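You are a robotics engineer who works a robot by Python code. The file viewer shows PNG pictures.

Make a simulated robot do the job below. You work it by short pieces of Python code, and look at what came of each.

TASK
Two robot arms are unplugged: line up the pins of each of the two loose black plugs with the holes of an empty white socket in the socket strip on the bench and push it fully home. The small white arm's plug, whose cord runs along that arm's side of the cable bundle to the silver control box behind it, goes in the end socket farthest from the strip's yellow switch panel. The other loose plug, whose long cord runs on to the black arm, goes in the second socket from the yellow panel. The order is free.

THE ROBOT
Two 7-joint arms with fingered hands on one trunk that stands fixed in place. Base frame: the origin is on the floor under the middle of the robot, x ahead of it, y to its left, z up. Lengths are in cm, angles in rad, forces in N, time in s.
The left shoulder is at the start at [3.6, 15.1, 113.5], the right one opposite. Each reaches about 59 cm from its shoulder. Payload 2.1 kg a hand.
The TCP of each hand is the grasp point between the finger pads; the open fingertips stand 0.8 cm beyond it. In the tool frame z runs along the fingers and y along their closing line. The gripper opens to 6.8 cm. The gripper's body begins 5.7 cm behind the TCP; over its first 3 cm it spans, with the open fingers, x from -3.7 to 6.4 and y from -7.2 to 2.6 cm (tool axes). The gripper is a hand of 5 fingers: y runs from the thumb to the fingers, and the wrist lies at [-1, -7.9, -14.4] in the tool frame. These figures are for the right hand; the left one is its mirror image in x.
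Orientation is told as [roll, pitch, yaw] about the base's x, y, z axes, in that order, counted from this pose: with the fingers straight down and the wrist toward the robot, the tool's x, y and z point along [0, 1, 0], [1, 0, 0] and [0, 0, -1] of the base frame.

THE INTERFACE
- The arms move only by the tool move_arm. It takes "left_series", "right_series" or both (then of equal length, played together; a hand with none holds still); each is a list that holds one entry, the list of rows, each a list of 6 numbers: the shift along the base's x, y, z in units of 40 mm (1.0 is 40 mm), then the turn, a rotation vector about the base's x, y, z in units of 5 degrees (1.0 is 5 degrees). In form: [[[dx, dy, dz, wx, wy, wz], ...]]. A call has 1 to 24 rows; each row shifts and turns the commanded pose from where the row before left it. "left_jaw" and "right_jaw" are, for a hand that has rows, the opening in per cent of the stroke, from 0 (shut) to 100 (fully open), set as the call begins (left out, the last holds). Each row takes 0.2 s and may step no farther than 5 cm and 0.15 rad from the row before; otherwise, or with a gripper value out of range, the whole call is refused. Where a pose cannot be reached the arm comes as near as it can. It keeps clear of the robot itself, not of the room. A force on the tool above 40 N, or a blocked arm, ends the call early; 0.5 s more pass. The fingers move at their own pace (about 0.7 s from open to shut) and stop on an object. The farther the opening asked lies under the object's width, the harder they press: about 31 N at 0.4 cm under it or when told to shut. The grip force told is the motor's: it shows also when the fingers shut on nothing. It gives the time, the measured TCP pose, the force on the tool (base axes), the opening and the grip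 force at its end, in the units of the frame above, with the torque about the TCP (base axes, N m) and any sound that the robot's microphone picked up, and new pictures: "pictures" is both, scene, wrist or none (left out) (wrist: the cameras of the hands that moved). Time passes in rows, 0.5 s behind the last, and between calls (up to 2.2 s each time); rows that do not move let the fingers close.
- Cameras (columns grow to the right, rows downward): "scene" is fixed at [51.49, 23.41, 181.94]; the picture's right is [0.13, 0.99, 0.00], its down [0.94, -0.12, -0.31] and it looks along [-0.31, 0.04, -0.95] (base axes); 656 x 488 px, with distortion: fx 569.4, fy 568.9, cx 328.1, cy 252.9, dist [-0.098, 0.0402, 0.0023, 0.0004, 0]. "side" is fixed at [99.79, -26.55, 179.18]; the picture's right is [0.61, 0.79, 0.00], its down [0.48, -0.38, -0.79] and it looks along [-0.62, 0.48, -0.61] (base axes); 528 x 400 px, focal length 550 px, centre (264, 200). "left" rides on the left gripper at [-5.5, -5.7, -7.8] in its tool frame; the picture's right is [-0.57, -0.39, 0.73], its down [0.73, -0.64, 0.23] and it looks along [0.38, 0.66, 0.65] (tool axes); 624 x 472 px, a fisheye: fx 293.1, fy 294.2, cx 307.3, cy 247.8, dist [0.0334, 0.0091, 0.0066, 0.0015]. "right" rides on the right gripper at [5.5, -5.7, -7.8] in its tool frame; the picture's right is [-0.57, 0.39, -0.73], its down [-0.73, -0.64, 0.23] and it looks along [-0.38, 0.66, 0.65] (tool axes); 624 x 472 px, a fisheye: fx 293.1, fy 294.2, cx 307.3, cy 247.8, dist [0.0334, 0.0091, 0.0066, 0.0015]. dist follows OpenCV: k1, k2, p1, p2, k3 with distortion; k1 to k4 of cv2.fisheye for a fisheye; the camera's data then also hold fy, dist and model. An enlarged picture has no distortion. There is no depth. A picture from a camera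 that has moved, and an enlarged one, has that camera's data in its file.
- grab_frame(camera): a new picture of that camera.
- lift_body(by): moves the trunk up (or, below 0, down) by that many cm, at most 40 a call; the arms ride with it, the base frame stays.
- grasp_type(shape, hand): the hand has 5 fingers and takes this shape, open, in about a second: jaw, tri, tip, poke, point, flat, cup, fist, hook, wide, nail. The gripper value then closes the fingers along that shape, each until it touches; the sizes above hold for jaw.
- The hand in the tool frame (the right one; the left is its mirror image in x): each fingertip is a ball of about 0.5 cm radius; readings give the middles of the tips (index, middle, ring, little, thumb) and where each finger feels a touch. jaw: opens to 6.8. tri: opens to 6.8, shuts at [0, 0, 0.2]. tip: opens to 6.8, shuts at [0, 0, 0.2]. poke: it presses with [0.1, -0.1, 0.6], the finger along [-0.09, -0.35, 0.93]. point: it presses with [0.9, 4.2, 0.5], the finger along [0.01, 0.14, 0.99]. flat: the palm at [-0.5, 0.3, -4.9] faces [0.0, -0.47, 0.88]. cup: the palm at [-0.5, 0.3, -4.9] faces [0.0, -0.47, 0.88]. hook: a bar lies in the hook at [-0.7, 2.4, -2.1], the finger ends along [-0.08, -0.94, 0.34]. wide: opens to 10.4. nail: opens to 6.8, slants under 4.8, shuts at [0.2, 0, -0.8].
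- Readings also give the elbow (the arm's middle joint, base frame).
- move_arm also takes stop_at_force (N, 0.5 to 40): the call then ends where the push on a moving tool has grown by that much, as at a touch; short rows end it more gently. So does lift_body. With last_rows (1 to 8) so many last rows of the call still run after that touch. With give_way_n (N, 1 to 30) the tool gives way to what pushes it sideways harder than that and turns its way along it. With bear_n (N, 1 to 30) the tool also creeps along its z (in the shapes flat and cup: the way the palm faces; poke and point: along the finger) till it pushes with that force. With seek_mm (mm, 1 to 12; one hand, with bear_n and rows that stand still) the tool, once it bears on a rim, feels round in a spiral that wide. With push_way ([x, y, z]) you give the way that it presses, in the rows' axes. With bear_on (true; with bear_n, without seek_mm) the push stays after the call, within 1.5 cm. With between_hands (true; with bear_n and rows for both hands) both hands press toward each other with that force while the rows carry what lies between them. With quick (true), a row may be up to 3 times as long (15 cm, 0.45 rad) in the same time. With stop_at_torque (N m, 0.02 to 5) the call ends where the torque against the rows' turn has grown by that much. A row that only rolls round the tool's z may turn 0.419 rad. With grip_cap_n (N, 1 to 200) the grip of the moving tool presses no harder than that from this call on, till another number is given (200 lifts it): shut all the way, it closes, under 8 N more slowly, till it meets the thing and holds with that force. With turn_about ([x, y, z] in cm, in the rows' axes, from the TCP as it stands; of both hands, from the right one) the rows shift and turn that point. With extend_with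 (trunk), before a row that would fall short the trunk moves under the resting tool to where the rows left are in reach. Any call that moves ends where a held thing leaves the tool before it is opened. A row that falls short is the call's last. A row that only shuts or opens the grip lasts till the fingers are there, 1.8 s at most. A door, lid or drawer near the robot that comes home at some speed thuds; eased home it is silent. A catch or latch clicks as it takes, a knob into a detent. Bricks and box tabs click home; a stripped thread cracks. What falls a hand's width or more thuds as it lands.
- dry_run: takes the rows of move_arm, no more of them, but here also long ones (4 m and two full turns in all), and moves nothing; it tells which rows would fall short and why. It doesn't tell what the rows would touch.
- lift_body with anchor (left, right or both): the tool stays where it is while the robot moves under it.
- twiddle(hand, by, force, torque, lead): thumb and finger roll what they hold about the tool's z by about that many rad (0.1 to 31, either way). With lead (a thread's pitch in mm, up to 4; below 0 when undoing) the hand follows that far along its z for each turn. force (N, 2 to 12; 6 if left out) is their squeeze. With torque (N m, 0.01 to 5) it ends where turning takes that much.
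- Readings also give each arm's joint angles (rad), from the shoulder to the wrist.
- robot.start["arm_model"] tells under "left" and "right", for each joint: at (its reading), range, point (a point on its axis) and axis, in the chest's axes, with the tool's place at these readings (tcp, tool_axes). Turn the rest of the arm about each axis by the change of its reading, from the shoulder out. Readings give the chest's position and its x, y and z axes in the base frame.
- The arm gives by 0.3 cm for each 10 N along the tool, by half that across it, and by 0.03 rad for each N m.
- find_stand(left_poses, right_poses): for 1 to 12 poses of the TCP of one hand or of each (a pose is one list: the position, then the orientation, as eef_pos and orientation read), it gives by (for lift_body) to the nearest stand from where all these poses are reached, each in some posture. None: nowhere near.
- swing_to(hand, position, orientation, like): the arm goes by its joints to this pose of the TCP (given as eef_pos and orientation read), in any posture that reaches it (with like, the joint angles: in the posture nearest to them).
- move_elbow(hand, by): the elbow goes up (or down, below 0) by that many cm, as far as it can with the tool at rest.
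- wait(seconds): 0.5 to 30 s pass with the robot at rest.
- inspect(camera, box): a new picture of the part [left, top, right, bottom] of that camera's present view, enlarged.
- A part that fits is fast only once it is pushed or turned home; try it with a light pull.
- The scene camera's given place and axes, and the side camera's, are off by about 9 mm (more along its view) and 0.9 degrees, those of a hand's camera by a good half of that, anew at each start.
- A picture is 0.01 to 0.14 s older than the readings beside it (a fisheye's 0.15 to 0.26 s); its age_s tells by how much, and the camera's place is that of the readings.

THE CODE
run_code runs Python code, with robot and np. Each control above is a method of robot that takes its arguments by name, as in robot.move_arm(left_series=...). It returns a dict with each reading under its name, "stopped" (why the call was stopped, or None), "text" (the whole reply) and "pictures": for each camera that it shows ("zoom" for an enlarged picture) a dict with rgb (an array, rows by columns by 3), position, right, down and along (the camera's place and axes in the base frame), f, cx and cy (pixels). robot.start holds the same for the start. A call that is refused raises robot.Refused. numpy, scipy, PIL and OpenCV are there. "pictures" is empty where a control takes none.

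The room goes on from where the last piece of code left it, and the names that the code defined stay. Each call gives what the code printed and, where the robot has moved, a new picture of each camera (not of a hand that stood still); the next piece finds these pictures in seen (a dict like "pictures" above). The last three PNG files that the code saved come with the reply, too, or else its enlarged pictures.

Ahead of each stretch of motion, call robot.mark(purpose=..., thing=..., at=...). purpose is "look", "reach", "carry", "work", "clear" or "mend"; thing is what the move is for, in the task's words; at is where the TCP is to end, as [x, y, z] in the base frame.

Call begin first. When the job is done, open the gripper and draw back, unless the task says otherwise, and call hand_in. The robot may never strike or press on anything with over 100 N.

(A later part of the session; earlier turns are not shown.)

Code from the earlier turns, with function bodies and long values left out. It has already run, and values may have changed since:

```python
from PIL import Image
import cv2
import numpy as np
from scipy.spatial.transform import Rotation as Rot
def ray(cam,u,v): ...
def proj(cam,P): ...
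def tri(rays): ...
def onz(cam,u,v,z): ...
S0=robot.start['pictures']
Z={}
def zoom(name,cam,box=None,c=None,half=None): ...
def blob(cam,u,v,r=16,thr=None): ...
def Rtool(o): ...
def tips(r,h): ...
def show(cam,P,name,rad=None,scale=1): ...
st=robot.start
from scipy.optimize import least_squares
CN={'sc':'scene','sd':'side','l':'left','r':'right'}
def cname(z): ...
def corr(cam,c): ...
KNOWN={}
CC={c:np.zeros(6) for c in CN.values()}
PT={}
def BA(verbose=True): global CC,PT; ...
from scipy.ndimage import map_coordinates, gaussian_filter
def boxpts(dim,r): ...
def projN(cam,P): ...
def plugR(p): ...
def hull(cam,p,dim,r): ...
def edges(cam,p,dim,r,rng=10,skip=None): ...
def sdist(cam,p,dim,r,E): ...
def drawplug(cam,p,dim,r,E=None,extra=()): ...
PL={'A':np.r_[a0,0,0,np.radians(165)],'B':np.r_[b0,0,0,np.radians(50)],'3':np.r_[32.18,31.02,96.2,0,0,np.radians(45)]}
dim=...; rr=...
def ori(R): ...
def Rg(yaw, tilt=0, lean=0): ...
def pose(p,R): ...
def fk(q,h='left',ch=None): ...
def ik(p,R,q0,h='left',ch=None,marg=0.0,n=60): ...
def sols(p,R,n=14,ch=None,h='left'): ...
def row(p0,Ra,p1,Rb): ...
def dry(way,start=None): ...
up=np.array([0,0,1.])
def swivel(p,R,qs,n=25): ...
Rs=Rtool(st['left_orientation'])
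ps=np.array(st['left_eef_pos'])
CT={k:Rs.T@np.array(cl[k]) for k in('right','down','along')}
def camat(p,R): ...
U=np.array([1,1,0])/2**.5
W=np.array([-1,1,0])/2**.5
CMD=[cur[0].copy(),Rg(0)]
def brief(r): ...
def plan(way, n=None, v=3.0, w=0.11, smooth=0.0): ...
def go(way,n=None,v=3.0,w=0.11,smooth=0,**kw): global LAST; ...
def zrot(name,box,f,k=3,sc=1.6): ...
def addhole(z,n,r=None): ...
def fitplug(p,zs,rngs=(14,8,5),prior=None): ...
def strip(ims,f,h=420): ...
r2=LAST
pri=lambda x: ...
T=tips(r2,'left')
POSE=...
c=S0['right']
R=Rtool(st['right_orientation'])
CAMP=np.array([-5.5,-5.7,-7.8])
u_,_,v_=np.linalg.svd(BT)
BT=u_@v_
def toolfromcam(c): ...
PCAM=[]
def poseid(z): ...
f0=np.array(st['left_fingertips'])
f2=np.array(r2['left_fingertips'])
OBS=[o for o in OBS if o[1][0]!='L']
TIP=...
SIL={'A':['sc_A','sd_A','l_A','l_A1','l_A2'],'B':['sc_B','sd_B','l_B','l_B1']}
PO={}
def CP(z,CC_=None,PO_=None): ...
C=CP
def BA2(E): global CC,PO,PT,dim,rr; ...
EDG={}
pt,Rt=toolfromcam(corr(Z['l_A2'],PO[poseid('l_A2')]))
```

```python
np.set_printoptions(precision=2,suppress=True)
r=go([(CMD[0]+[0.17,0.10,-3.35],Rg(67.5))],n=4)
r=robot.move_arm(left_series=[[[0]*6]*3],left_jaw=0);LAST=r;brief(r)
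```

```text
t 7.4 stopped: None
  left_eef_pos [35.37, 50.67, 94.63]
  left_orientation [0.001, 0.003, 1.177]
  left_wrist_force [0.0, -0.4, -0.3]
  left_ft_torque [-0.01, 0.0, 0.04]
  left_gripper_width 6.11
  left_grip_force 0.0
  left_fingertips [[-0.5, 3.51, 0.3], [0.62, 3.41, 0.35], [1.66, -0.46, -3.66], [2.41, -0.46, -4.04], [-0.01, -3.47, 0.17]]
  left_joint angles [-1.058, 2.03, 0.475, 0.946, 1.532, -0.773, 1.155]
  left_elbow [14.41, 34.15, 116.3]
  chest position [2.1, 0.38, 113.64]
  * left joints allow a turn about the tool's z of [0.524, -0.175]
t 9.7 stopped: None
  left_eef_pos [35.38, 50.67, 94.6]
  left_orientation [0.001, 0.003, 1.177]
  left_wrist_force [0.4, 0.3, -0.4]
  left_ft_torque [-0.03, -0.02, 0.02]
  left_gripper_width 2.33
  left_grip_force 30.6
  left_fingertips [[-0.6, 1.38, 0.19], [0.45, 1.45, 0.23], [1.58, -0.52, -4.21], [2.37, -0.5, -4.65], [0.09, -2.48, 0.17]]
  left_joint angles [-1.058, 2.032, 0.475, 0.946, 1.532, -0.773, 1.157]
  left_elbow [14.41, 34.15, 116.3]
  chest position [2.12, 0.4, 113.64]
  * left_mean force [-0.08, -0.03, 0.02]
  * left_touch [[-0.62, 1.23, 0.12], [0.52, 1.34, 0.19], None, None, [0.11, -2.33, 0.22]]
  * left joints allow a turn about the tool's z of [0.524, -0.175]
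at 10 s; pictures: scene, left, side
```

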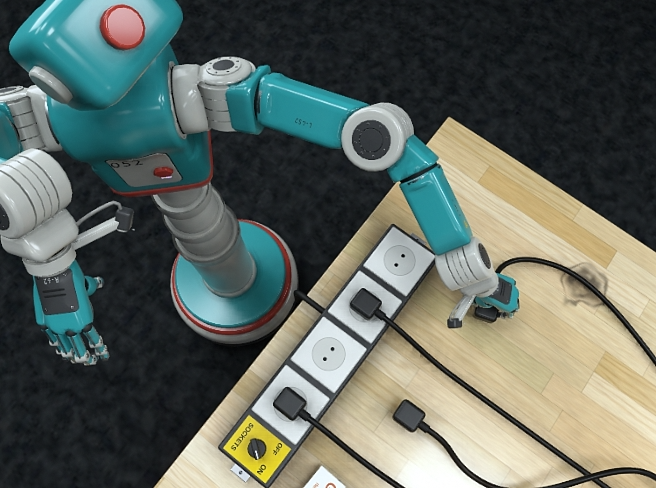

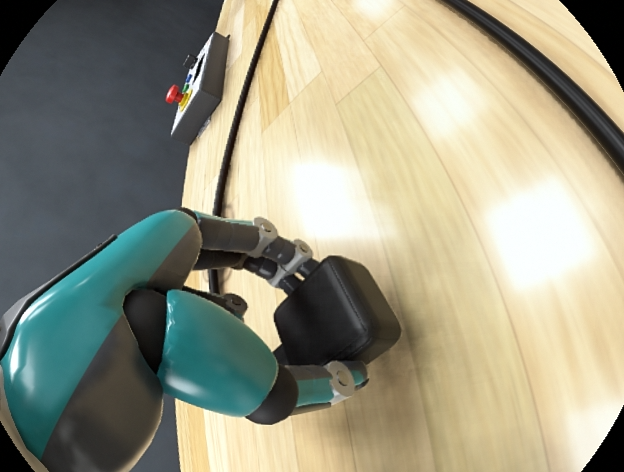

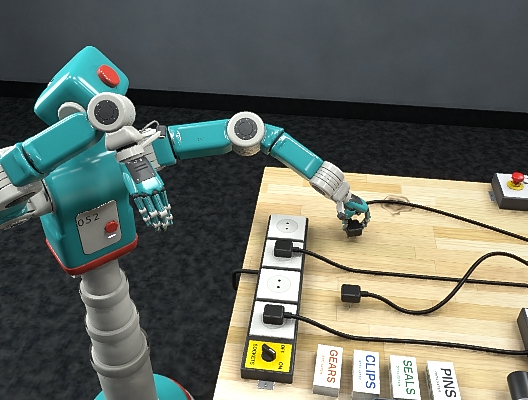

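```python
zoom('l_A3','left',[250,230,420,400]);zoom('sd_A3','side',[312,190,400,256]);zoom('sc_A3','scene',[435,265,545,347])
p0=PL['A'].copy();p0[:3]+=-0.5*Rg(67.5)[:,1]
pA,ims=fitplug(p0,['l_A3','sd_A3','sc_A3'],(25,15,8,5));strip(ims,'a.png',600)
def inhand(p,z):
    pt,Rt=toolfromcam(corr(Z[z],PO.get(poseid(z),np.zeros(6))));return Rt.T@(p[:3]-pt),Rt.T@plugR(p)
print(inhand(pA,'l_A3'))
Image.fromarray(Z['l_A3']['rgb']).save('b.png');Image.fromarray(cv2.resize(Z['sd_A3']['rgb'],None,fx=2,fy=2,interpolation=cv2.INTER_CUBIC)).save('c.png')
```

```text
l_A3 {'position': array([ 38.39,  43.43, 102.38]), 'right': array([ 0.37, -0.58, -0.73]), 'down': array([-0.92, -0.31, -0.23]), 'along': array([-0.1 ,  0.76, -0.65]), 'f': 953.4, 'cx': 205.1, 'cy': 60.3, 'age_s': 0.22, 'rgb': (624, 624, 3)}
sd_A3 {'position': array([ 99.79, -26.55, 179.18]), 'right': array([0.61, 0.79, 0.  ]), 'down': array([ 0.48, -0.38, -0.79]), 'along': array([-0.62,  0.48, -0.61]), 'f': 3297.0, 'cx': -288.0, 'cy': 62.0, 'age_s': 0.048, 'rgb': (400, 528, 3)}
sc_A3 {'position': array([ 51.49,  23.41, 181.94]), 'right': array([0.13, 0.99, 0.  ]), 'down': array([ 0.94, -0.12, -0.31]), 'along': array([-0.31,  0.04, -0.95]), 'f': 3308.7, 'cx': -623.4, 'cy': -67.9, 'age_s': 0.081, 'rgb': (489, 656, 3)}
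[35.25 50.37 94.14] [  0.1   -0.03 152.58] med 0.5468622364476801
(array([ 0.04, -0.46,  0.44]), array([[ 1.  ,  0.09,  0.  ],
       [ 0.09, -1.  , -0.  ],
       [ 0.  ,  0.  , -1.  ]]))
at 10 s; pictures: b.png, c.png
```

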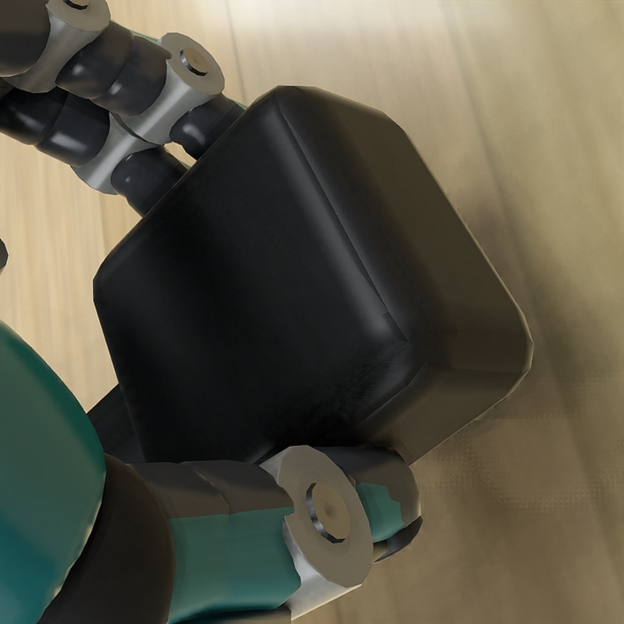

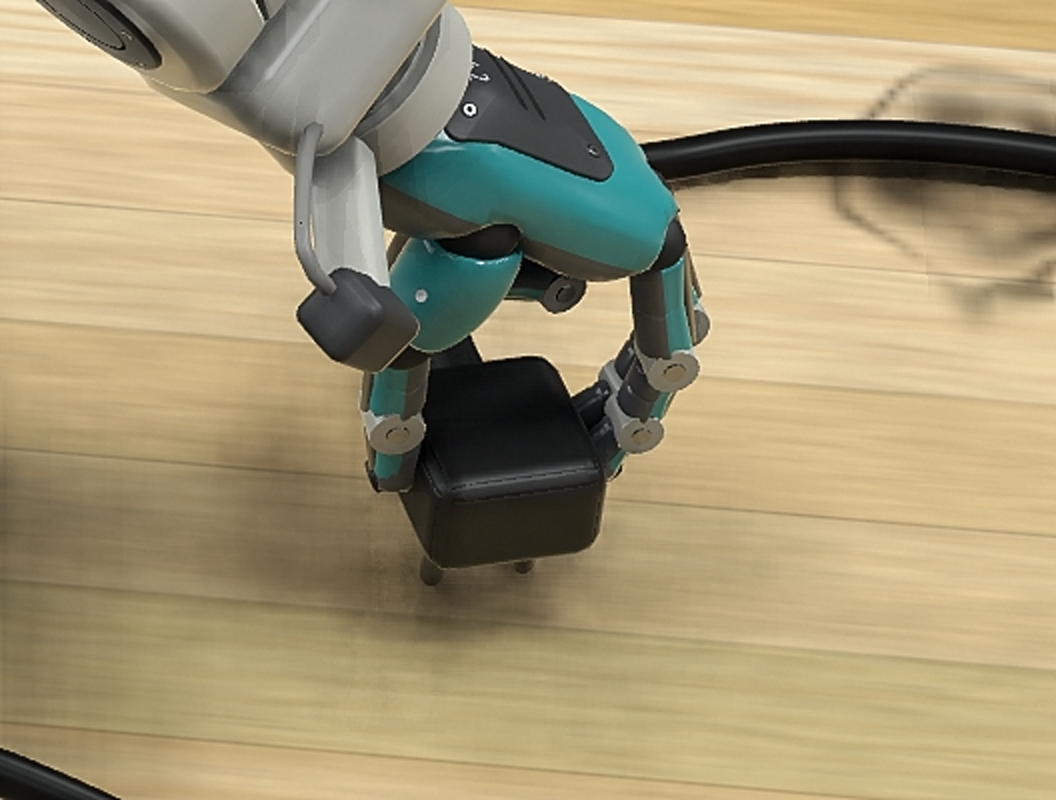

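```python
def uw(p): return np.array([p@U,p@W,p[2]])
c=C('l_far')
cp=[onz(c,Y/1.6,623-X/1.6,91.4) for X,Y in((0,622),(150,607),(300,580),(430,548),(510,510),(540,482))]
c=corr(S0['side'],CC['side'])
sp=[onz(c,u,v,z) for u,v,z in((352,217,94.5),(348,211,94.2),(352,206,93.7),(365,202,93),(385,200,92.2),(410,204,91.5),(450,214,91.4),(490,225,91.4),(527,236,91.4))]
for p in sp+cp: print(uw(p))
offA,RpA=inhand(pA,'l_A3')
def tool_for(pc,off,Rp,yaw=45.0):
    R=Rot.from_euler('z',yaw,degrees=True).as_matrix()@Rp.T;return pc-R@off,R
SE=(PT['E+']+PT['E-'])/2;S2=(PT['2+']+PT['2-'])/2
pE,RE=tool_for(SE+(3.1+0.8)*up,offA,RpA);print(pE,np.degrees(ori(RE)))
pt,Rt=toolfromcam(Z['l_A3']);print('cmd-true',CMD[0]-pt)
way=[(CMD[0]+[-0.3,-0.3,2.5],Rg(64)),(np.array([32.5,46.5,99.8]),Rg(30)),(np.array([27.5,40,100.4]),Rg(-25)),(pE,RE)]
rows=plan(way,v=2.0,w=0.10,smooth=1);print(len(rows),np.abs(rows).max(0));print(robot.dry_run(left_series=[rows])['text'])
```

```text
[60.07 14.25 94.5 ]
[59.12 16.81 94.2 ]
[60.14 19.55 93.7 ]
[63.47 22.5  93.  ]
[68.69 25.03 92.2 ]
[75.11 25.08 91.5 ]
[84.77 22.37 91.4 ]
[93.91 19.27 91.4 ]
[101.9   16.22  91.4 ]
[97.62 16.53 91.4 ]
[107.35  12.35  91.4 ]
[120.68   7.83  91.4 ]
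[136.77   3.24  91.4 ]
[153.48   0.41  91.4 ]
[164.96  -0.33  91.4 ]
[26.1  37.47 99.29] [  0.06   0.05 -40.08]
cmd-true [ 0.2   0.01 -0.13]
21 [0.13 0.22 0.28 0.01 0.   1.15]
every row is in reach
left fingertips at the last pose, as now bent (base frame): [[26.5, 36.0, 99.2], [27.3, 36.8, 99.2], [26.5, 38.9, 103.6], [27.0, 39.5, 104.0], [24.0, 39.0, 99.2]]
at 10 s; pictures: scene, side
```

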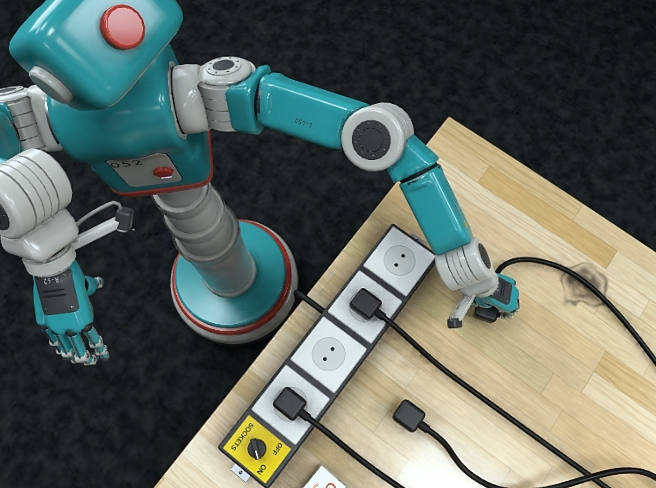

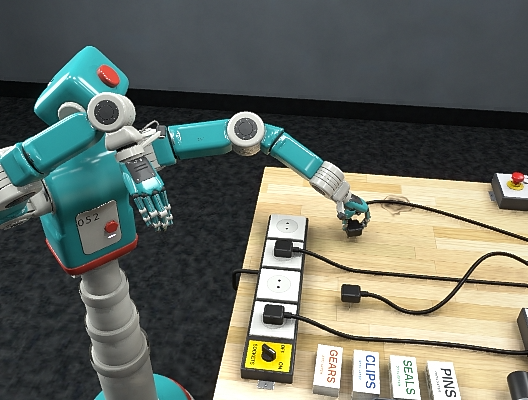

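```python
robot.mark(purpose='carry',thing="small white arm's plug",at=[float(v) for v in pE])
way=[(CMD[0]+[-0.3,-0.3,2.5],Rg(64)),(np.array([33,46.8,99.6]),Rg(25)),(np.array([28,40.3,100.0]),Rg(-28)),(pE+[0.1,0,-0.1],RE)]
r=go(way,v=2.0,w=0.11,smooth=1)
```

```text
t 14.2 stopped: None
  left_eef_pos [25.87, 37.31, 99.38]
  left_orientation [-0.001, 0.002, -0.695]
  left_wrist_force [1.9, 1.8, -0.7]
  left_ft_torque [0.06, -0.02, 0.13]
  left_gripper_width 2.28
  left_grip_force 31.1
  left_fingertips [[-0.47, 1.4, 0.18], [0.58, 1.61, 0.27], [1.67, -0.27, -4.33], [2.44, -0.39, -4.6], [1.17, -2.25, -0.05]]
  left_joint angles [-0.358, 1.171, 0.883, 1.655, 1.717, -1.573, -0.831]
  left_elbow [2.02, 36.16, 106.67]
  chest position [2.1, 0.28, 113.45]
  * left_touch [[-0.54, 1.32, 0.27], [0.55, 1.47, 0.29], None, None, [1.06, -2.16, 0.09]]
  * left joints allow a turn about the tool's z of [2.269, -4.189]
at 15 s; pictures: scene, left, side
```

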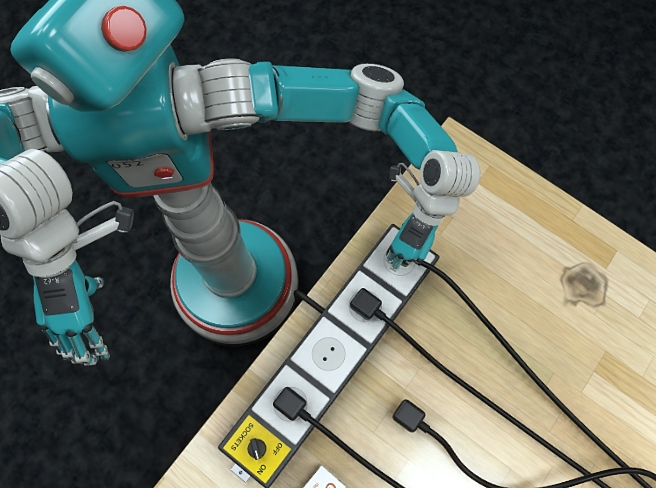

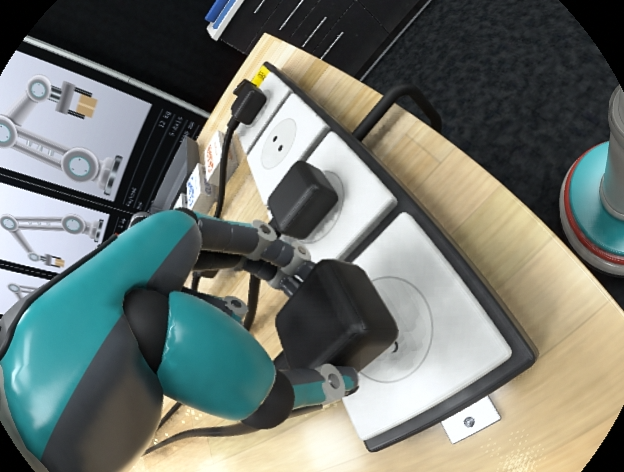

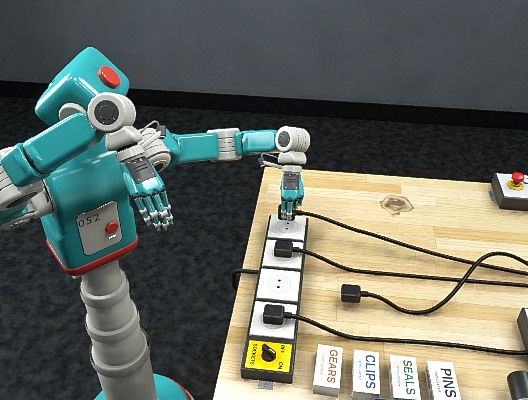

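```python
r4=LAST
zoom('l_A4','left',[250,230,450,410]);zoom('sd_A4','side',[245,180,333,246]);zoom('sc_A4','scene',[350,220,460,302])
p0=np.r_[SE+3.9*up,0,0,np.radians(45)]
pA,ims=fitplug(p0,['l_A4'],(40,25,15,8,5));
print(inhand(pA,'l_A4'))
strip(ims+[drawplug(C('sd_A4'),pA,dim,rr,extra=[PT['E+'],PT['E-']])],'a.png',624)
Image.fromarray(cv2.resize(Z['sd_A4']['rgb'],None,fx=2,fy=2,interpolation=cv2.INTER_CUBIC)).save('b.png')
Image.fromarray(cv2.resize(Z['sc_A4']['rgb'],None,fx=1.6,fy=1.6,interpolation=cv2.INTER_CUBIC)).save('c.png')
```

```text
l_A4 {'position': array([ 17.97,  36.86, 107.14]), 'right': array([-0.66, -0.18, -0.73]), 'down': array([-0.02,  0.97, -0.23]), 'along': array([ 0.75, -0.14, -0.65]), 'f': 780.7, 'cx': 170.1, 'cy': 80.4, 'age_s': 0.201, 'rgb': (624, 624, 3)}
sd_A4 {'position': array([ 99.79, -26.55, 179.18]), 'right': array([0.61, 0.79, 0.  ]), 'down': array([ 0.48, -0.38, -0.79]), 'along': array([-0.62,  0.48, -0.61]), 'f': 3297.0, 'cx': 114.0, 'cy': 122.0, 'age_s': 0.063, 'rgb': (400, 528, 3)}
sc_A4 {'position': array([ 51.49,  23.41, 181.94]), 'right': array([0.13, 0.99, 0.  ]), 'down': array([ 0.94, -0.12, -0.31]), 'along': array([-0.31,  0.04, -0.95]), 'f': 3373.1, 'cx': -129.9, 'cy': 196.5, 'age_s': 0.095, 'rgb': (489, 656, 3)}
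[25.53 37.77 98.84] [ 3.73  2.66 54.64] med 0.2794539197959125
(array([ 0.04, -0.46,  0.49]), array([[ 1.  , -0.07,  0.05],
       [-0.08, -1.  ,  0.06],
       [ 0.05, -0.06, -1.  ]]))
at 16 s; pictures: a.png, b.png, c.png
```

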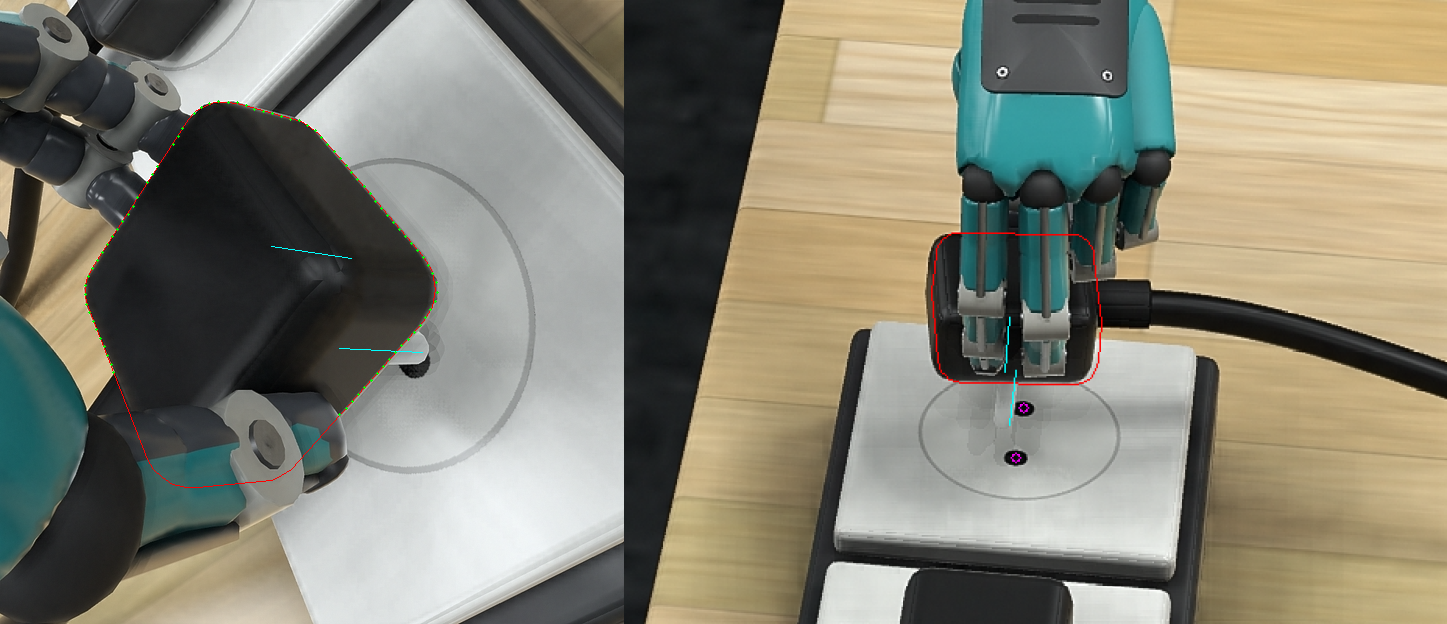

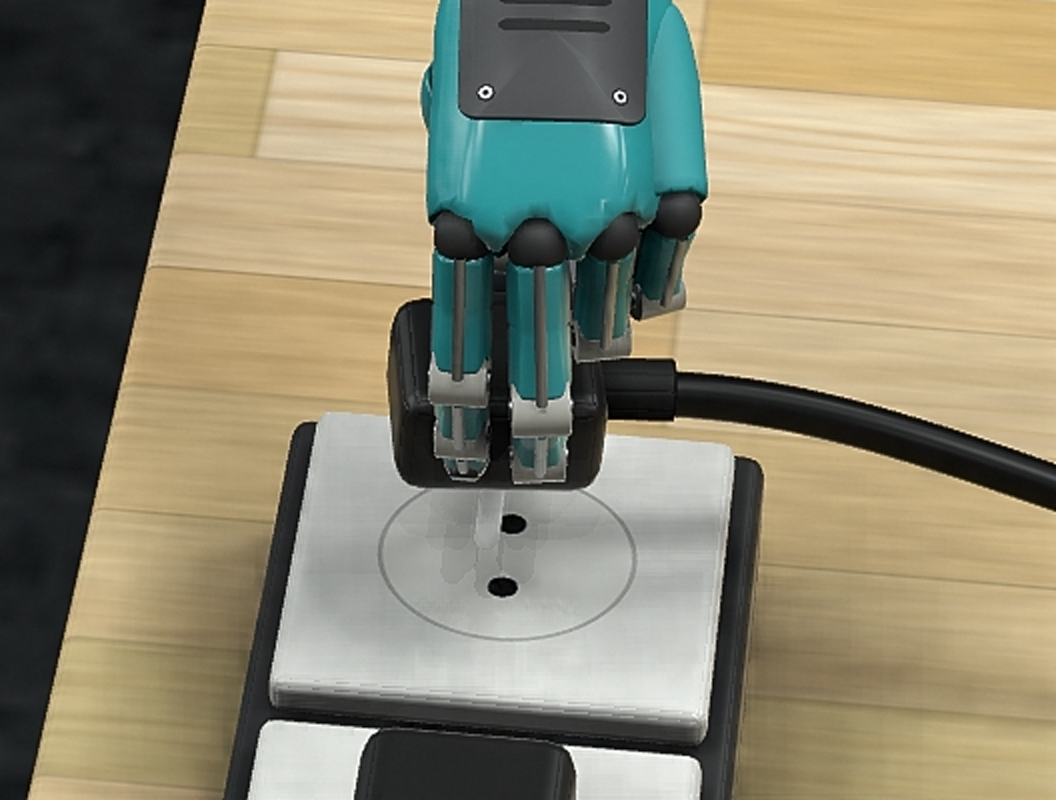

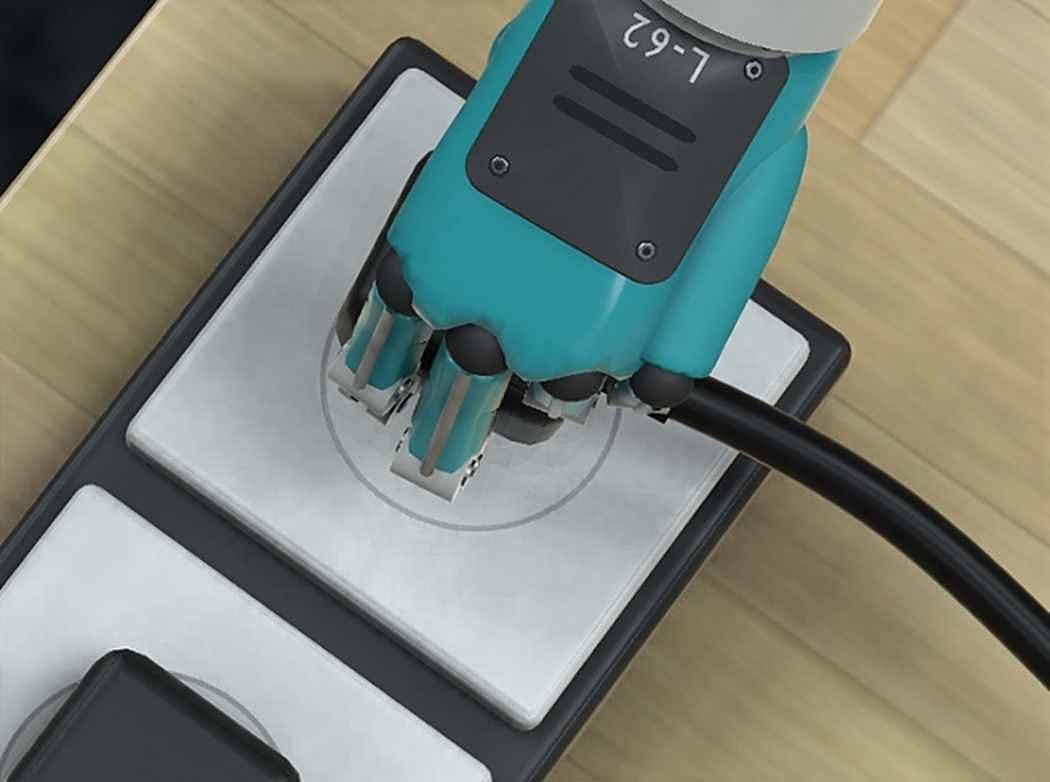

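```python
def ringpts(cam,cen,rad=2.5,rng=0.3,thr=6):
    g=gaussian_filter(cam['rgb'].astype(float).mean(2),1.0);out=[];H_,W_=g.shape
    for a in np.linspace(0,2*np.pi,72,endpoint=False):
        rs=np.linspace(rad-rng,rad+rng,81);P=cen+rs[:,None]*np.array([np.cos(a),np.sin(a),0]);uv=projN(cam,P)
        if uv.min()<2 or uv[:,0].max()>W_-3 or uv[:,1].max()>H_-3: continue
        pr=map_coordinates(g,[uv[:,1],uv[:,0]],order=1)
        if pr.min()<85: continue
        k=12;d=np.minimum(pr[:-2*k],pr[2*k:])-pr[k:-k];i=np.argmax(d)
        if d[i]>thr and 0<i<len(d)-1: out.append(uv[i+k])
    return np.array(out)
def backz(cam,uv,z):
    d=cam['along']+np.outer((uv[:,0]-cam['cx'])/cam['f'],cam['right'])+np.outer((uv[:,1]-cam['cy'])/cam.get('fy',cam['f']),cam['down'])
    return cam['position']+d*((z-cam['position'][2])/d[:,2])[:,None]
def circ(P):
    s=least_squares(lambda x:np.hypot(P[:,0]-x[0],P[:,1]-x[1])-x[2],[P[:,0].mean(),P[:,1].mean(),2.5],loss='cauchy',f_scale=0.02);return s.x
for z in('sc_end','sd_strip','l_E1','l_strip','l_A4','sd_A4','sc_A4'):
    q=ringpts(C(z),SE);print(z,len(q),np.round(circ(backz(C(z),q,SE[2])),3).tolist())
print(SE)
zoom('l_pin4','left',[340,295,444,399]);zoom('l_far4','left',[235,100,339,204])
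```

```text
sc_end 72 [25.769, 37.797, 2.475]
sd_strip 72 [25.773, 37.793, 2.451]
l_E1 72 [25.781, 37.807, 2.482]
l_strip 59 [25.787, 37.801, 2.468]
l_A4 43 [25.804, 37.911, 2.476]
sd_A4 56 [25.79, 37.779, 2.482]
sc_A4 39 [25.768, 37.795, 2.487]
[25.78 37.8  94.95]
l_pin4 {'position': array([ 17.97,  36.86, 107.14]), 'right': array([-0.66, -0.18, -0.73]), 'down': array([-0.02,  0.97, -0.23]), 'along': array([ 0.75, -0.14, -0.65]), 'f': 1422.3, 'cx': -156.2, 'cy': -230.9, 'age_s': 0.201, 'rgb': (624, 624, 3)}
l_far4 {'position': array([ 17.97,  36.86, 107.14]), 'right': array([-0.66, -0.18, -0.73]), 'down': array([-0.02,  0.97, -0.23]), 'along': array([ 0.75, -0.14, -0.65]), 'f': 1543.3, 'cx': 431.1, 'cy': 855.5, 'age_s': 0.201, 'rgb': (624, 624, 3)}
at 16 s; pictures: 115_zoom.png, 116_zoom.png
```

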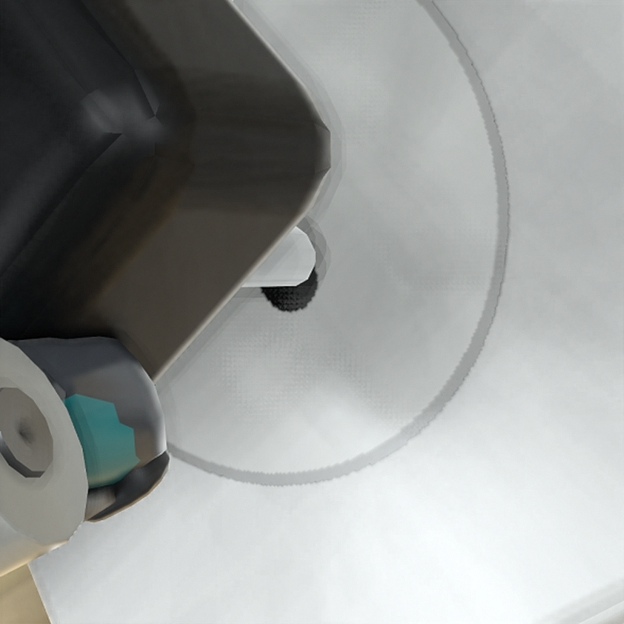

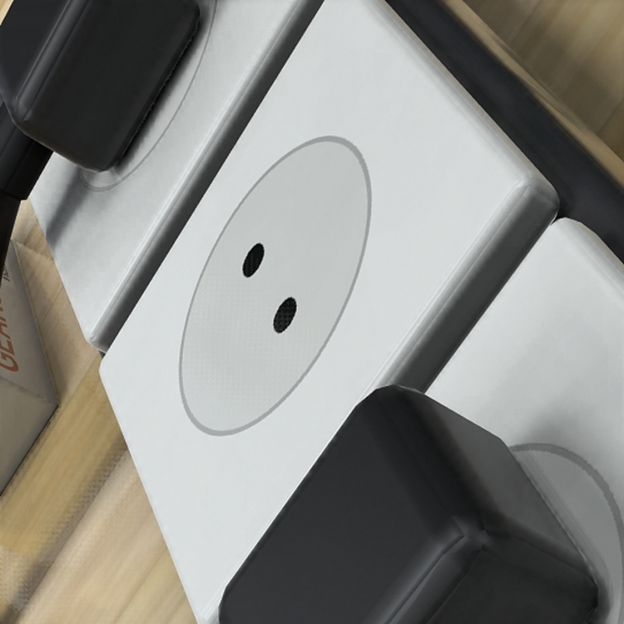

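```python
def local(p0,zl,zfix,rings,pins=(),holes=(),rngs=(10,6,4),zs_sig=1.5):
    k=poseid(zl);x=np.r_[p0,PO.get(k,np.zeros(6))]
    RP=[(z,cen,ringpts(C(z),cen)) for z,cen in rings]
    for rg_ in rngs:
        PO[k]=x[6:];E={z:edges(C(z),x[:6],dim,rr,rg_) for z in [zl]+list(zfix)}
        def res(x):
            O=dict(PO);O[k]=x[6:];r=[]
            for z in E:
                if len(E[z]): r+=list(sdist(CP(z,CC,O),x[:6],dim,rr,E[z])/zs_sig)
            for z,cen,q in RP:
                P=backz(CP(z,CC,O),q,cen[2]);r+=list((np.hypot(P[:,0]-cen[0],P[:,1]-cen[1])-2.478)/0.015)
            for z,s_,uv,sg in pins:
                r+=list((proj(CP(z,CC,O),x[:3]+plugR(x)@np.array([0,s_*.95,-dim[2]/2-1.66]))-uv)/sg)
            for z,n,uv,sg in holes: r+=list((proj(CP(z,CC,O),PT[n])-uv)/sg)
            r+=list(x[6:9]/0.12)+list(x[9:]/0.002)
            return np.array(r)
        s=least_squares(res,x,loss='cauchy',f_scale=1.0,max_nfev=30,x_scale='jac');x=s.x
    PO[k]=x[6:];p=x[:6];sd=np.sqrt(np.diag(np.linalg.inv(s.jac.T@s.jac)))
    print('plug',p[:3],np.degrees(p[3:]),'sd',sd[:3],np.degrees(sd[3:6]),'pose off',x[6:9],np.degrees(x[9:]))
    for z,s_,uv,sg in pins: print(' pin res',z,proj(C(z),p[:3]+plugR(p)@np.array([0,s_*.95,-dim[2]/2-1.66]))-uv)
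    return p,[drawplug(C(z),p,dim,rr,E[z]) for z in E]
def report(p,S):
    R=plugR(p);t=[p[:3]+R@np.array([0,s*.95,-dim[2]/2-1.9]) for s in(1,-1)]
    print('tips-holes (u,w,z):',uw(t[0]-S-0.95*W),uw(t[1]-S+0.95*W),'body bottom gap',p[2]-dim[2]/2-S[2])
h2=[('l_far4','2+',blob(Z['l_far4'],284,314,24),1.5),('l_far4','2-',blob(Z['l_far4'],253,260,24),1.5)]
pA4,ims=local(pA,'l_A4',['sd_A4'],[('l_A4',SE),('l_far4',S2)],pins=[('l_pin4',1,(286,256),2),('sd_A4',-1,(242.5,268),1)],holes=h2)
report(pA4,SE);print(inhand(pA4,'l_A4'));strip(ims,'a.png',624)
```

```text
plug [25.45 37.67 98.88] [ 2.66  3.15 54.32] sd [0.01 0.01 0.01] [0.56 0.38 0.27] pose off [ 0.1  -0.05 -0.08] [ 0.32 -0.29  0.1 ]
 pin res l_pin4 [0.55 1.69]
 pin res sd_A4 [ 0.95 -0.56]
tips-holes (u,w,z): [-0.66  0.23  0.89] [-0.36  0.26  0.8 ] body bottom gap 2.73856518266804
(array([ 0.03, -0.46,  0.49]), array([[ 1.  , -0.07,  0.06],
       [-0.08, -1.  ,  0.05],
       [ 0.06, -0.05, -1.  ]]))
at 16 s; pictures: a.png
```

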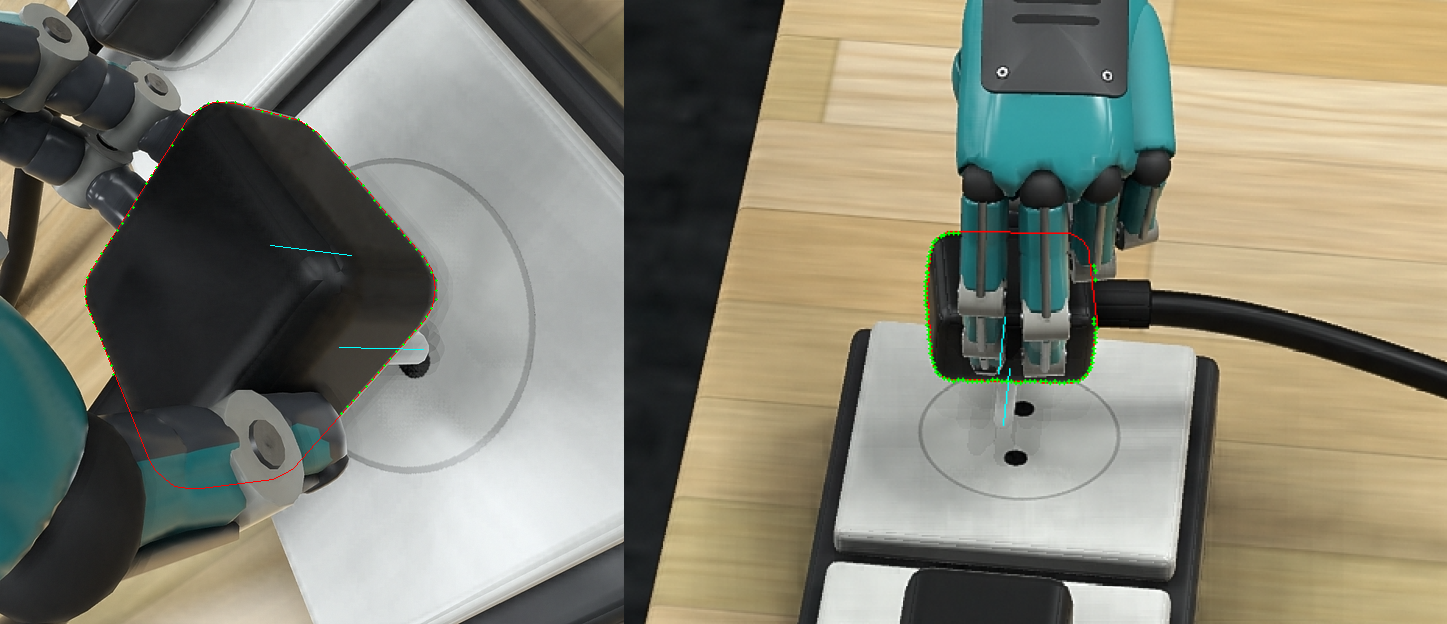

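```python
def correction(p,zl,S,gap,yaw=45.0,tilt=(0,0)):
    pt,Rt=toolfromcam(corr(Z[zl],PO[poseid(zl)]))
    Rn=Rot.from_euler('xyz',[tilt[0],tilt[1],yaw],degrees=True).as_matrix();dR=Rn@plugR(p).T
    pc=S+gap*up+Rn@np.array([0,0,dim[2]/2+1.9])
    dp=pc-dR@(p[:3]-pt)-pt
    return CMD[0]+dp,dR@CMD[1]
pn,Rn=correction(pA4,'l_A4',SE,0.3,yaw=44.3);print(pn-CMD[0],np.degrees(ori(Rn)))
robot.mark(purpose='carry',thing="small white arm's plug",at=[float(v) for v in pn])
r=go([(pn,Rn)],n=5);r5=r
zoom('l_A5','left',[250,230,450,410]);zoom('sd_A5','side',[245,180,333,246]);zoom('l_far5','left',[255,90,359,194]);zoom('l_pin5','left',[340,295,444,399])
Image.fromarray(Z['l_pin5']['rgb']).save('a.png');Image.fromarray(cv2.resize(Z['sd_A5']['rgb'],None,fx=2,fy=2,interpolation=cv2.INTER_CUBIC)).save('b.png');Image.fromarray(Z['l_far5']['rgb']).save('c.png')
```

```text
[ 0.22  0.08 -0.52] [  3.41  -2.36 -50.09]
t 17.5 stopped: None
  left_eef_pos [26.02, 37.4, 98.93]
  left_orientation [0.058, -0.045, -0.873]
  left_wrist_force [1.5, 1.2, -1.6]
  left_ft_torque [0.01, 0.03, 0.08]
  left_gripper_width 2.39
  left_grip_force 30.3
  left_fingertips [[-0.44, 1.56, 0.28], [0.67, 1.36, 0.23], [1.67, -0.27, -4.33], [2.44, -0.39, -4.6], [-0.27, -2.49, 0.14]]
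  left_joint angles [-0.319, 1.176, 0.829, 1.592, 1.787, -1.585, -1.058]
  left_elbow [2.51, 35.95, 106.43]
  chest position [2.1, 0.28, 113.45]
  * left_touch [[-0.46, 1.43, 0.29], [0.69, 1.11, 0.2], None, None, [-0.24, -2.26, 0.25]]
  * left joints allow a turn about the tool's z of [2.094, -2.618]
l_A5 {'position': array([ 17.74,  38.14, 106.15]), 'right': array([-0.63, -0.07, -0.78]), 'down': array([ 0.16,  0.96, -0.22]), 'along': array([ 0.76, -0.26, -0.59]), 'f': 780.7, 'cx': 170.1, 'cy': 80.4, 'age_s': 0.209, 'rgb': (624, 624, 3)}
sd_A5 {'position': array([ 99.79, -26.55, 179.18]), 'right': array([0.61, 0.79, 0.  ]), 'down': array([ 0.48, -0.38, -0.79]), 'along': array([-0.62,  0.48, -0.61]), 'f': 3297.0, 'cx': 114.0, 'cy': 122.0, 'age_s': 0.071, 'rgb': (400, 528, 3)}
l_far5 {'position': array([ 17.74,  38.14, 106.15]), 'right': array([-0.63, -0.07, -0.78]), 'down': array([ 0.16,  0.96, -0.22]), 'along': array([ 0.76, -0.26, -0.59]), 'f': 1526.5, 'cx': 313.5, 'cy': 905.5, 'age_s': 0.209, 'rgb': (624, 624, 3)}
l_pin5 {'position': array([ 17.74,  38.14, 106.15]), 'right': array([-0.63, -0.07, -0.78]), 'down': array([ 0.16,  0.96, -0.22]), 'along': array([ 0.76, -0.26, -0.59]), 'f': 1422.3, 'cx': -156.2, 'cy': -230.9, 'age_s': 0.209, 'rgb': (624, 624, 3)}
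at 18 s; pictures: scene, left, side, a.png, b.png, c.png
```

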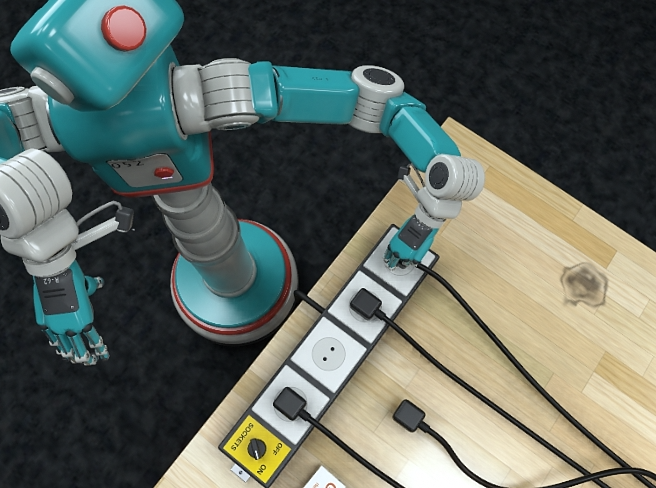

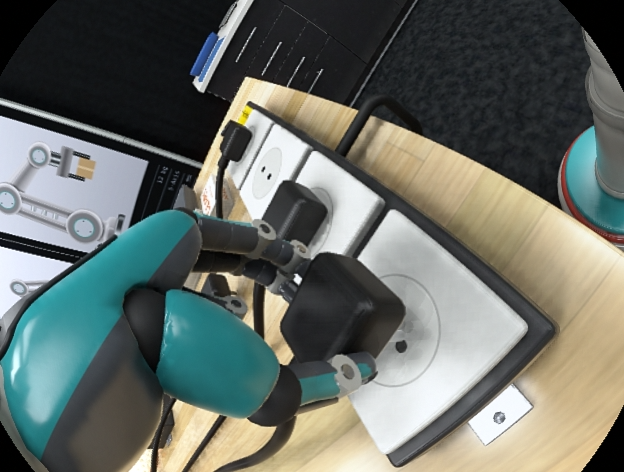

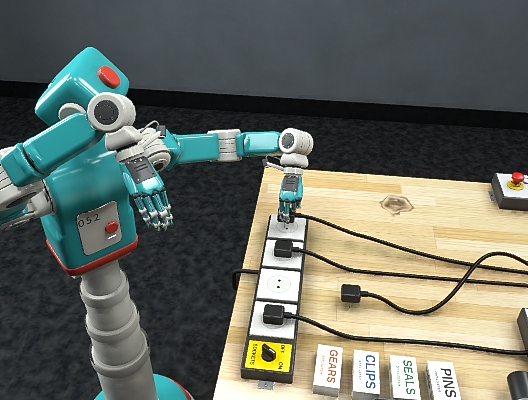

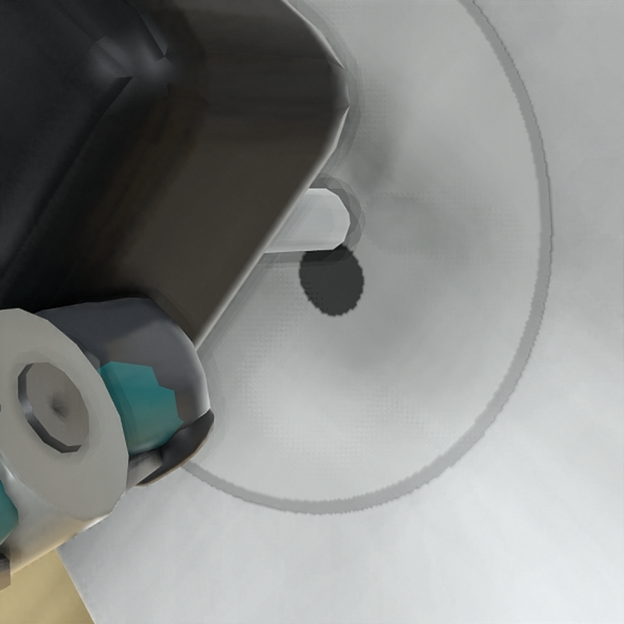

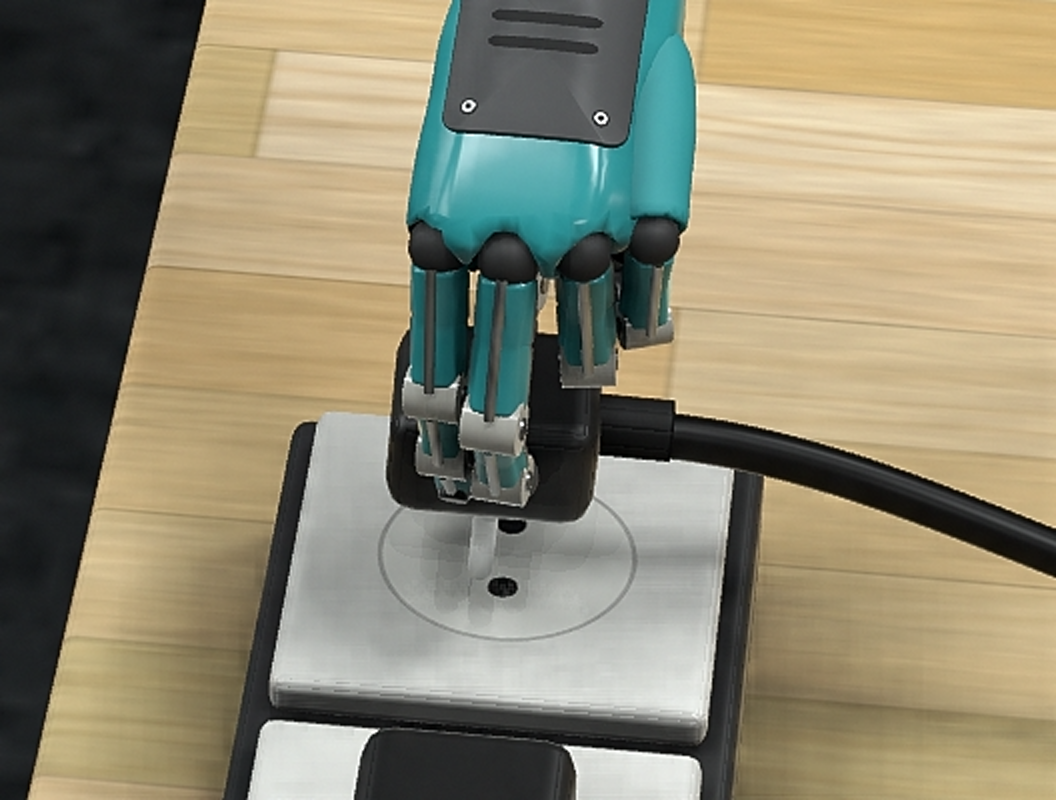

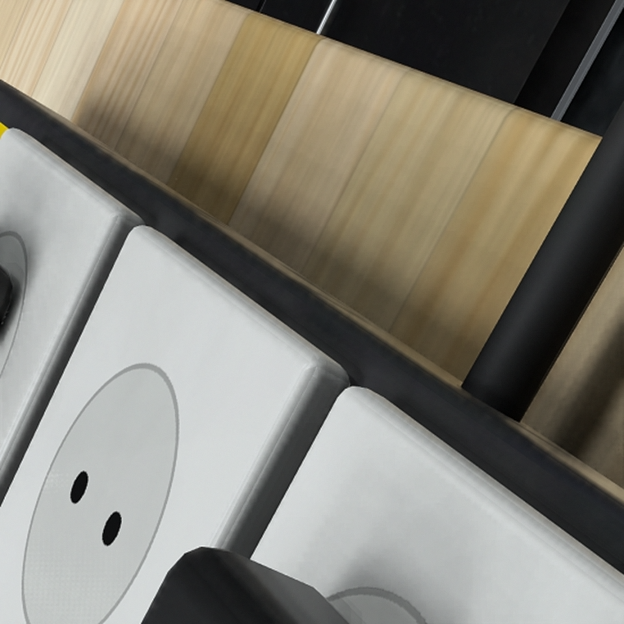

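```python
def guess(zl,off,Rp):
    pt,Rt=toolfromcam(Z[zl]);return np.r_[pt+Rt@off,Rot.from_matrix(Rt@Rp).as_euler('xyz')]
PO[poseid('l_A5')]=PO[poseid('l_A4')].copy()
p0,ims=fitplug(guess('l_A5',*inhand(pA4,'l_A4')),['l_A5'],(40,25,15,8,5))
h2=[('l_far5','2+',blob(Z['l_far5'],112,528,24),1.5),('l_far5','2-',blob(Z['l_far5'],79,487,22),1.5),('l_pin5','E+',(332,280),2)]
pA5,ims=local(p0,'l_A5',['sd_A5'],[('l_A5',SE),('l_far5',S2)],pins=[('l_pin5',1,(320,218),2),('sd_A5',-1,(240,283.5),1)],holes=h2)
report(pA5,SE);print(inhand(pA5,'l_A5'));strip(ims,'a.png',624)
g=robot.grab_frame(camera='left');print(g['text'])
```

```text
[25.68 37.49 98.47] [ 0.21  2.08 49.64] med 0.24568422013098257
plug [25.6  37.52 98.35] [-0.78  2.62 48.97] sd [0.01 0.01 0.01] [0.34 0.35 0.26] pose off [ 0.3  -0.07 -0.05] [ 0.04 -0.53  0.61]
 pin res l_pin5 [0.99 0.14]
 pin res sd_A5 [ 1.26 -0.5 ]
tips-holes (u,w,z): [-0.53 -0.13  0.3 ] [-0.39 -0.13  0.32] body bottom gap 2.2068248490608795
(array([-0.19, -0.48,  0.48]), array([[ 0.98, -0.16,  0.11],
       [-0.16, -0.99,  0.03],
       [ 0.11, -0.05, -0.99]]))
taken
at 18 s; pictures: a.png
```

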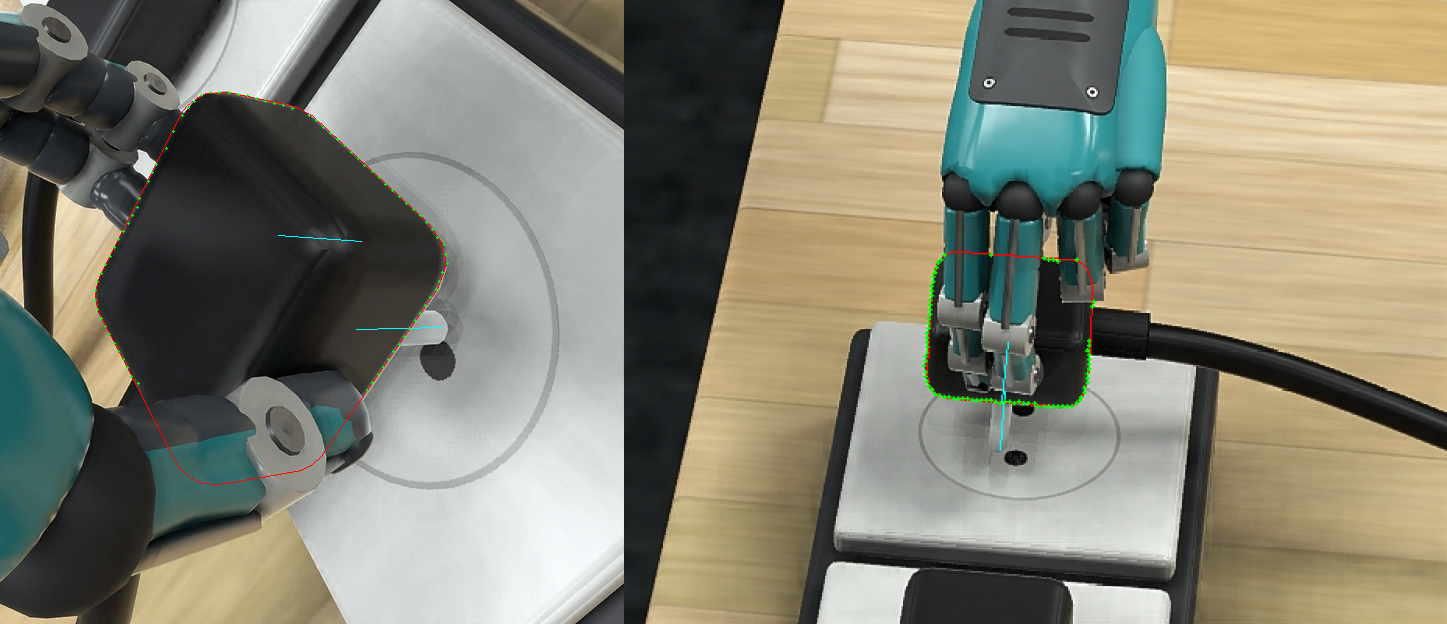

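```python
zoom('l_A6','left',[250,230,450,410]);zoom('sd_A6','side',[245,180,333,246]);zoom('l_far6','left',[215,120,319,224]);zoom('l_pin6','left',[340,295,444,399])
Image.fromarray(np.hstack([Z['l_pin6']['rgb'],Z['l_A6']['rgb']])).save('a.png');Image.fromarray(cv2.resize(Z['sd_A6']['rgb'],None,fx=2,fy=2,interpolation=cv2.INTER_CUBIC)).save('b.png');Image.fromarray(Z['l_far6']['rgb']).save('c.png')
for z in('l_A5','l_A6'):
    p,R=toolfromcam(Z[z]);print(p,np.degrees(ori(R)))
print(CMD[0],np.degrees(ori(CMD[1])))
```

```text
l_A6 {'position': array([ 17.74,  38.14, 106.15]), 'right': array([-0.63, -0.07, -0.78]), 'down': array([ 0.16,  0.96, -0.22]), 'along': array([ 0.76, -0.26, -0.59]), 'f': 780.7, 'cx': 170.1, 'cy': 80.4, 'age_s': 0.209, 'rgb': (624, 624, 3)}
sd_A6 {'position': array([ 99.79, -26.55, 179.18]), 'right': array([0.61, 0.79, 0.  ]), 'down': array([ 0.48, -0.38, -0.79]), 'along': array([-0.62,  0.48, -0.61]), 'f': 3297.0, 'cx': 114.0, 'cy': 122.0, 'age_s': 0.071, 'rgb': (400, 528, 3)}
l_far6 {'position': array([ 17.74,  38.14, 106.15]), 'right': array([-0.63, -0.07, -0.78]), 'down': array([ 0.16,  0.96, -0.22]), 'along': array([ 0.76, -0.26, -0.59]), 'f': 1581.8, 'cx': 551.0, 'cy': 751.7, 'age_s': 0.209, 'rgb': (624, 624, 3)}
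l_pin6 {'position': array([ 17.74,  38.14, 106.15]), 'right': array([-0.63, -0.07, -0.78]), 'down': array([ 0.16,  0.96, -0.22]), 'along': array([ 0.76, -0.26, -0.59]), 'f': 1422.3, 'cx': -156.2, 'cy': -230.9, 'age_s': 0.209, 'rgb': (624, 624, 3)}
[26.18 37.34 98.95] [  3.29  -2.69 -49.88]
[26.18 37.34 98.95] [  3.29  -2.69 -49.88]
[26.43 37.55 98.67] [  3.41  -2.36 -50.09]
at 18 s; pictures: a.png, b.png, c.png
```

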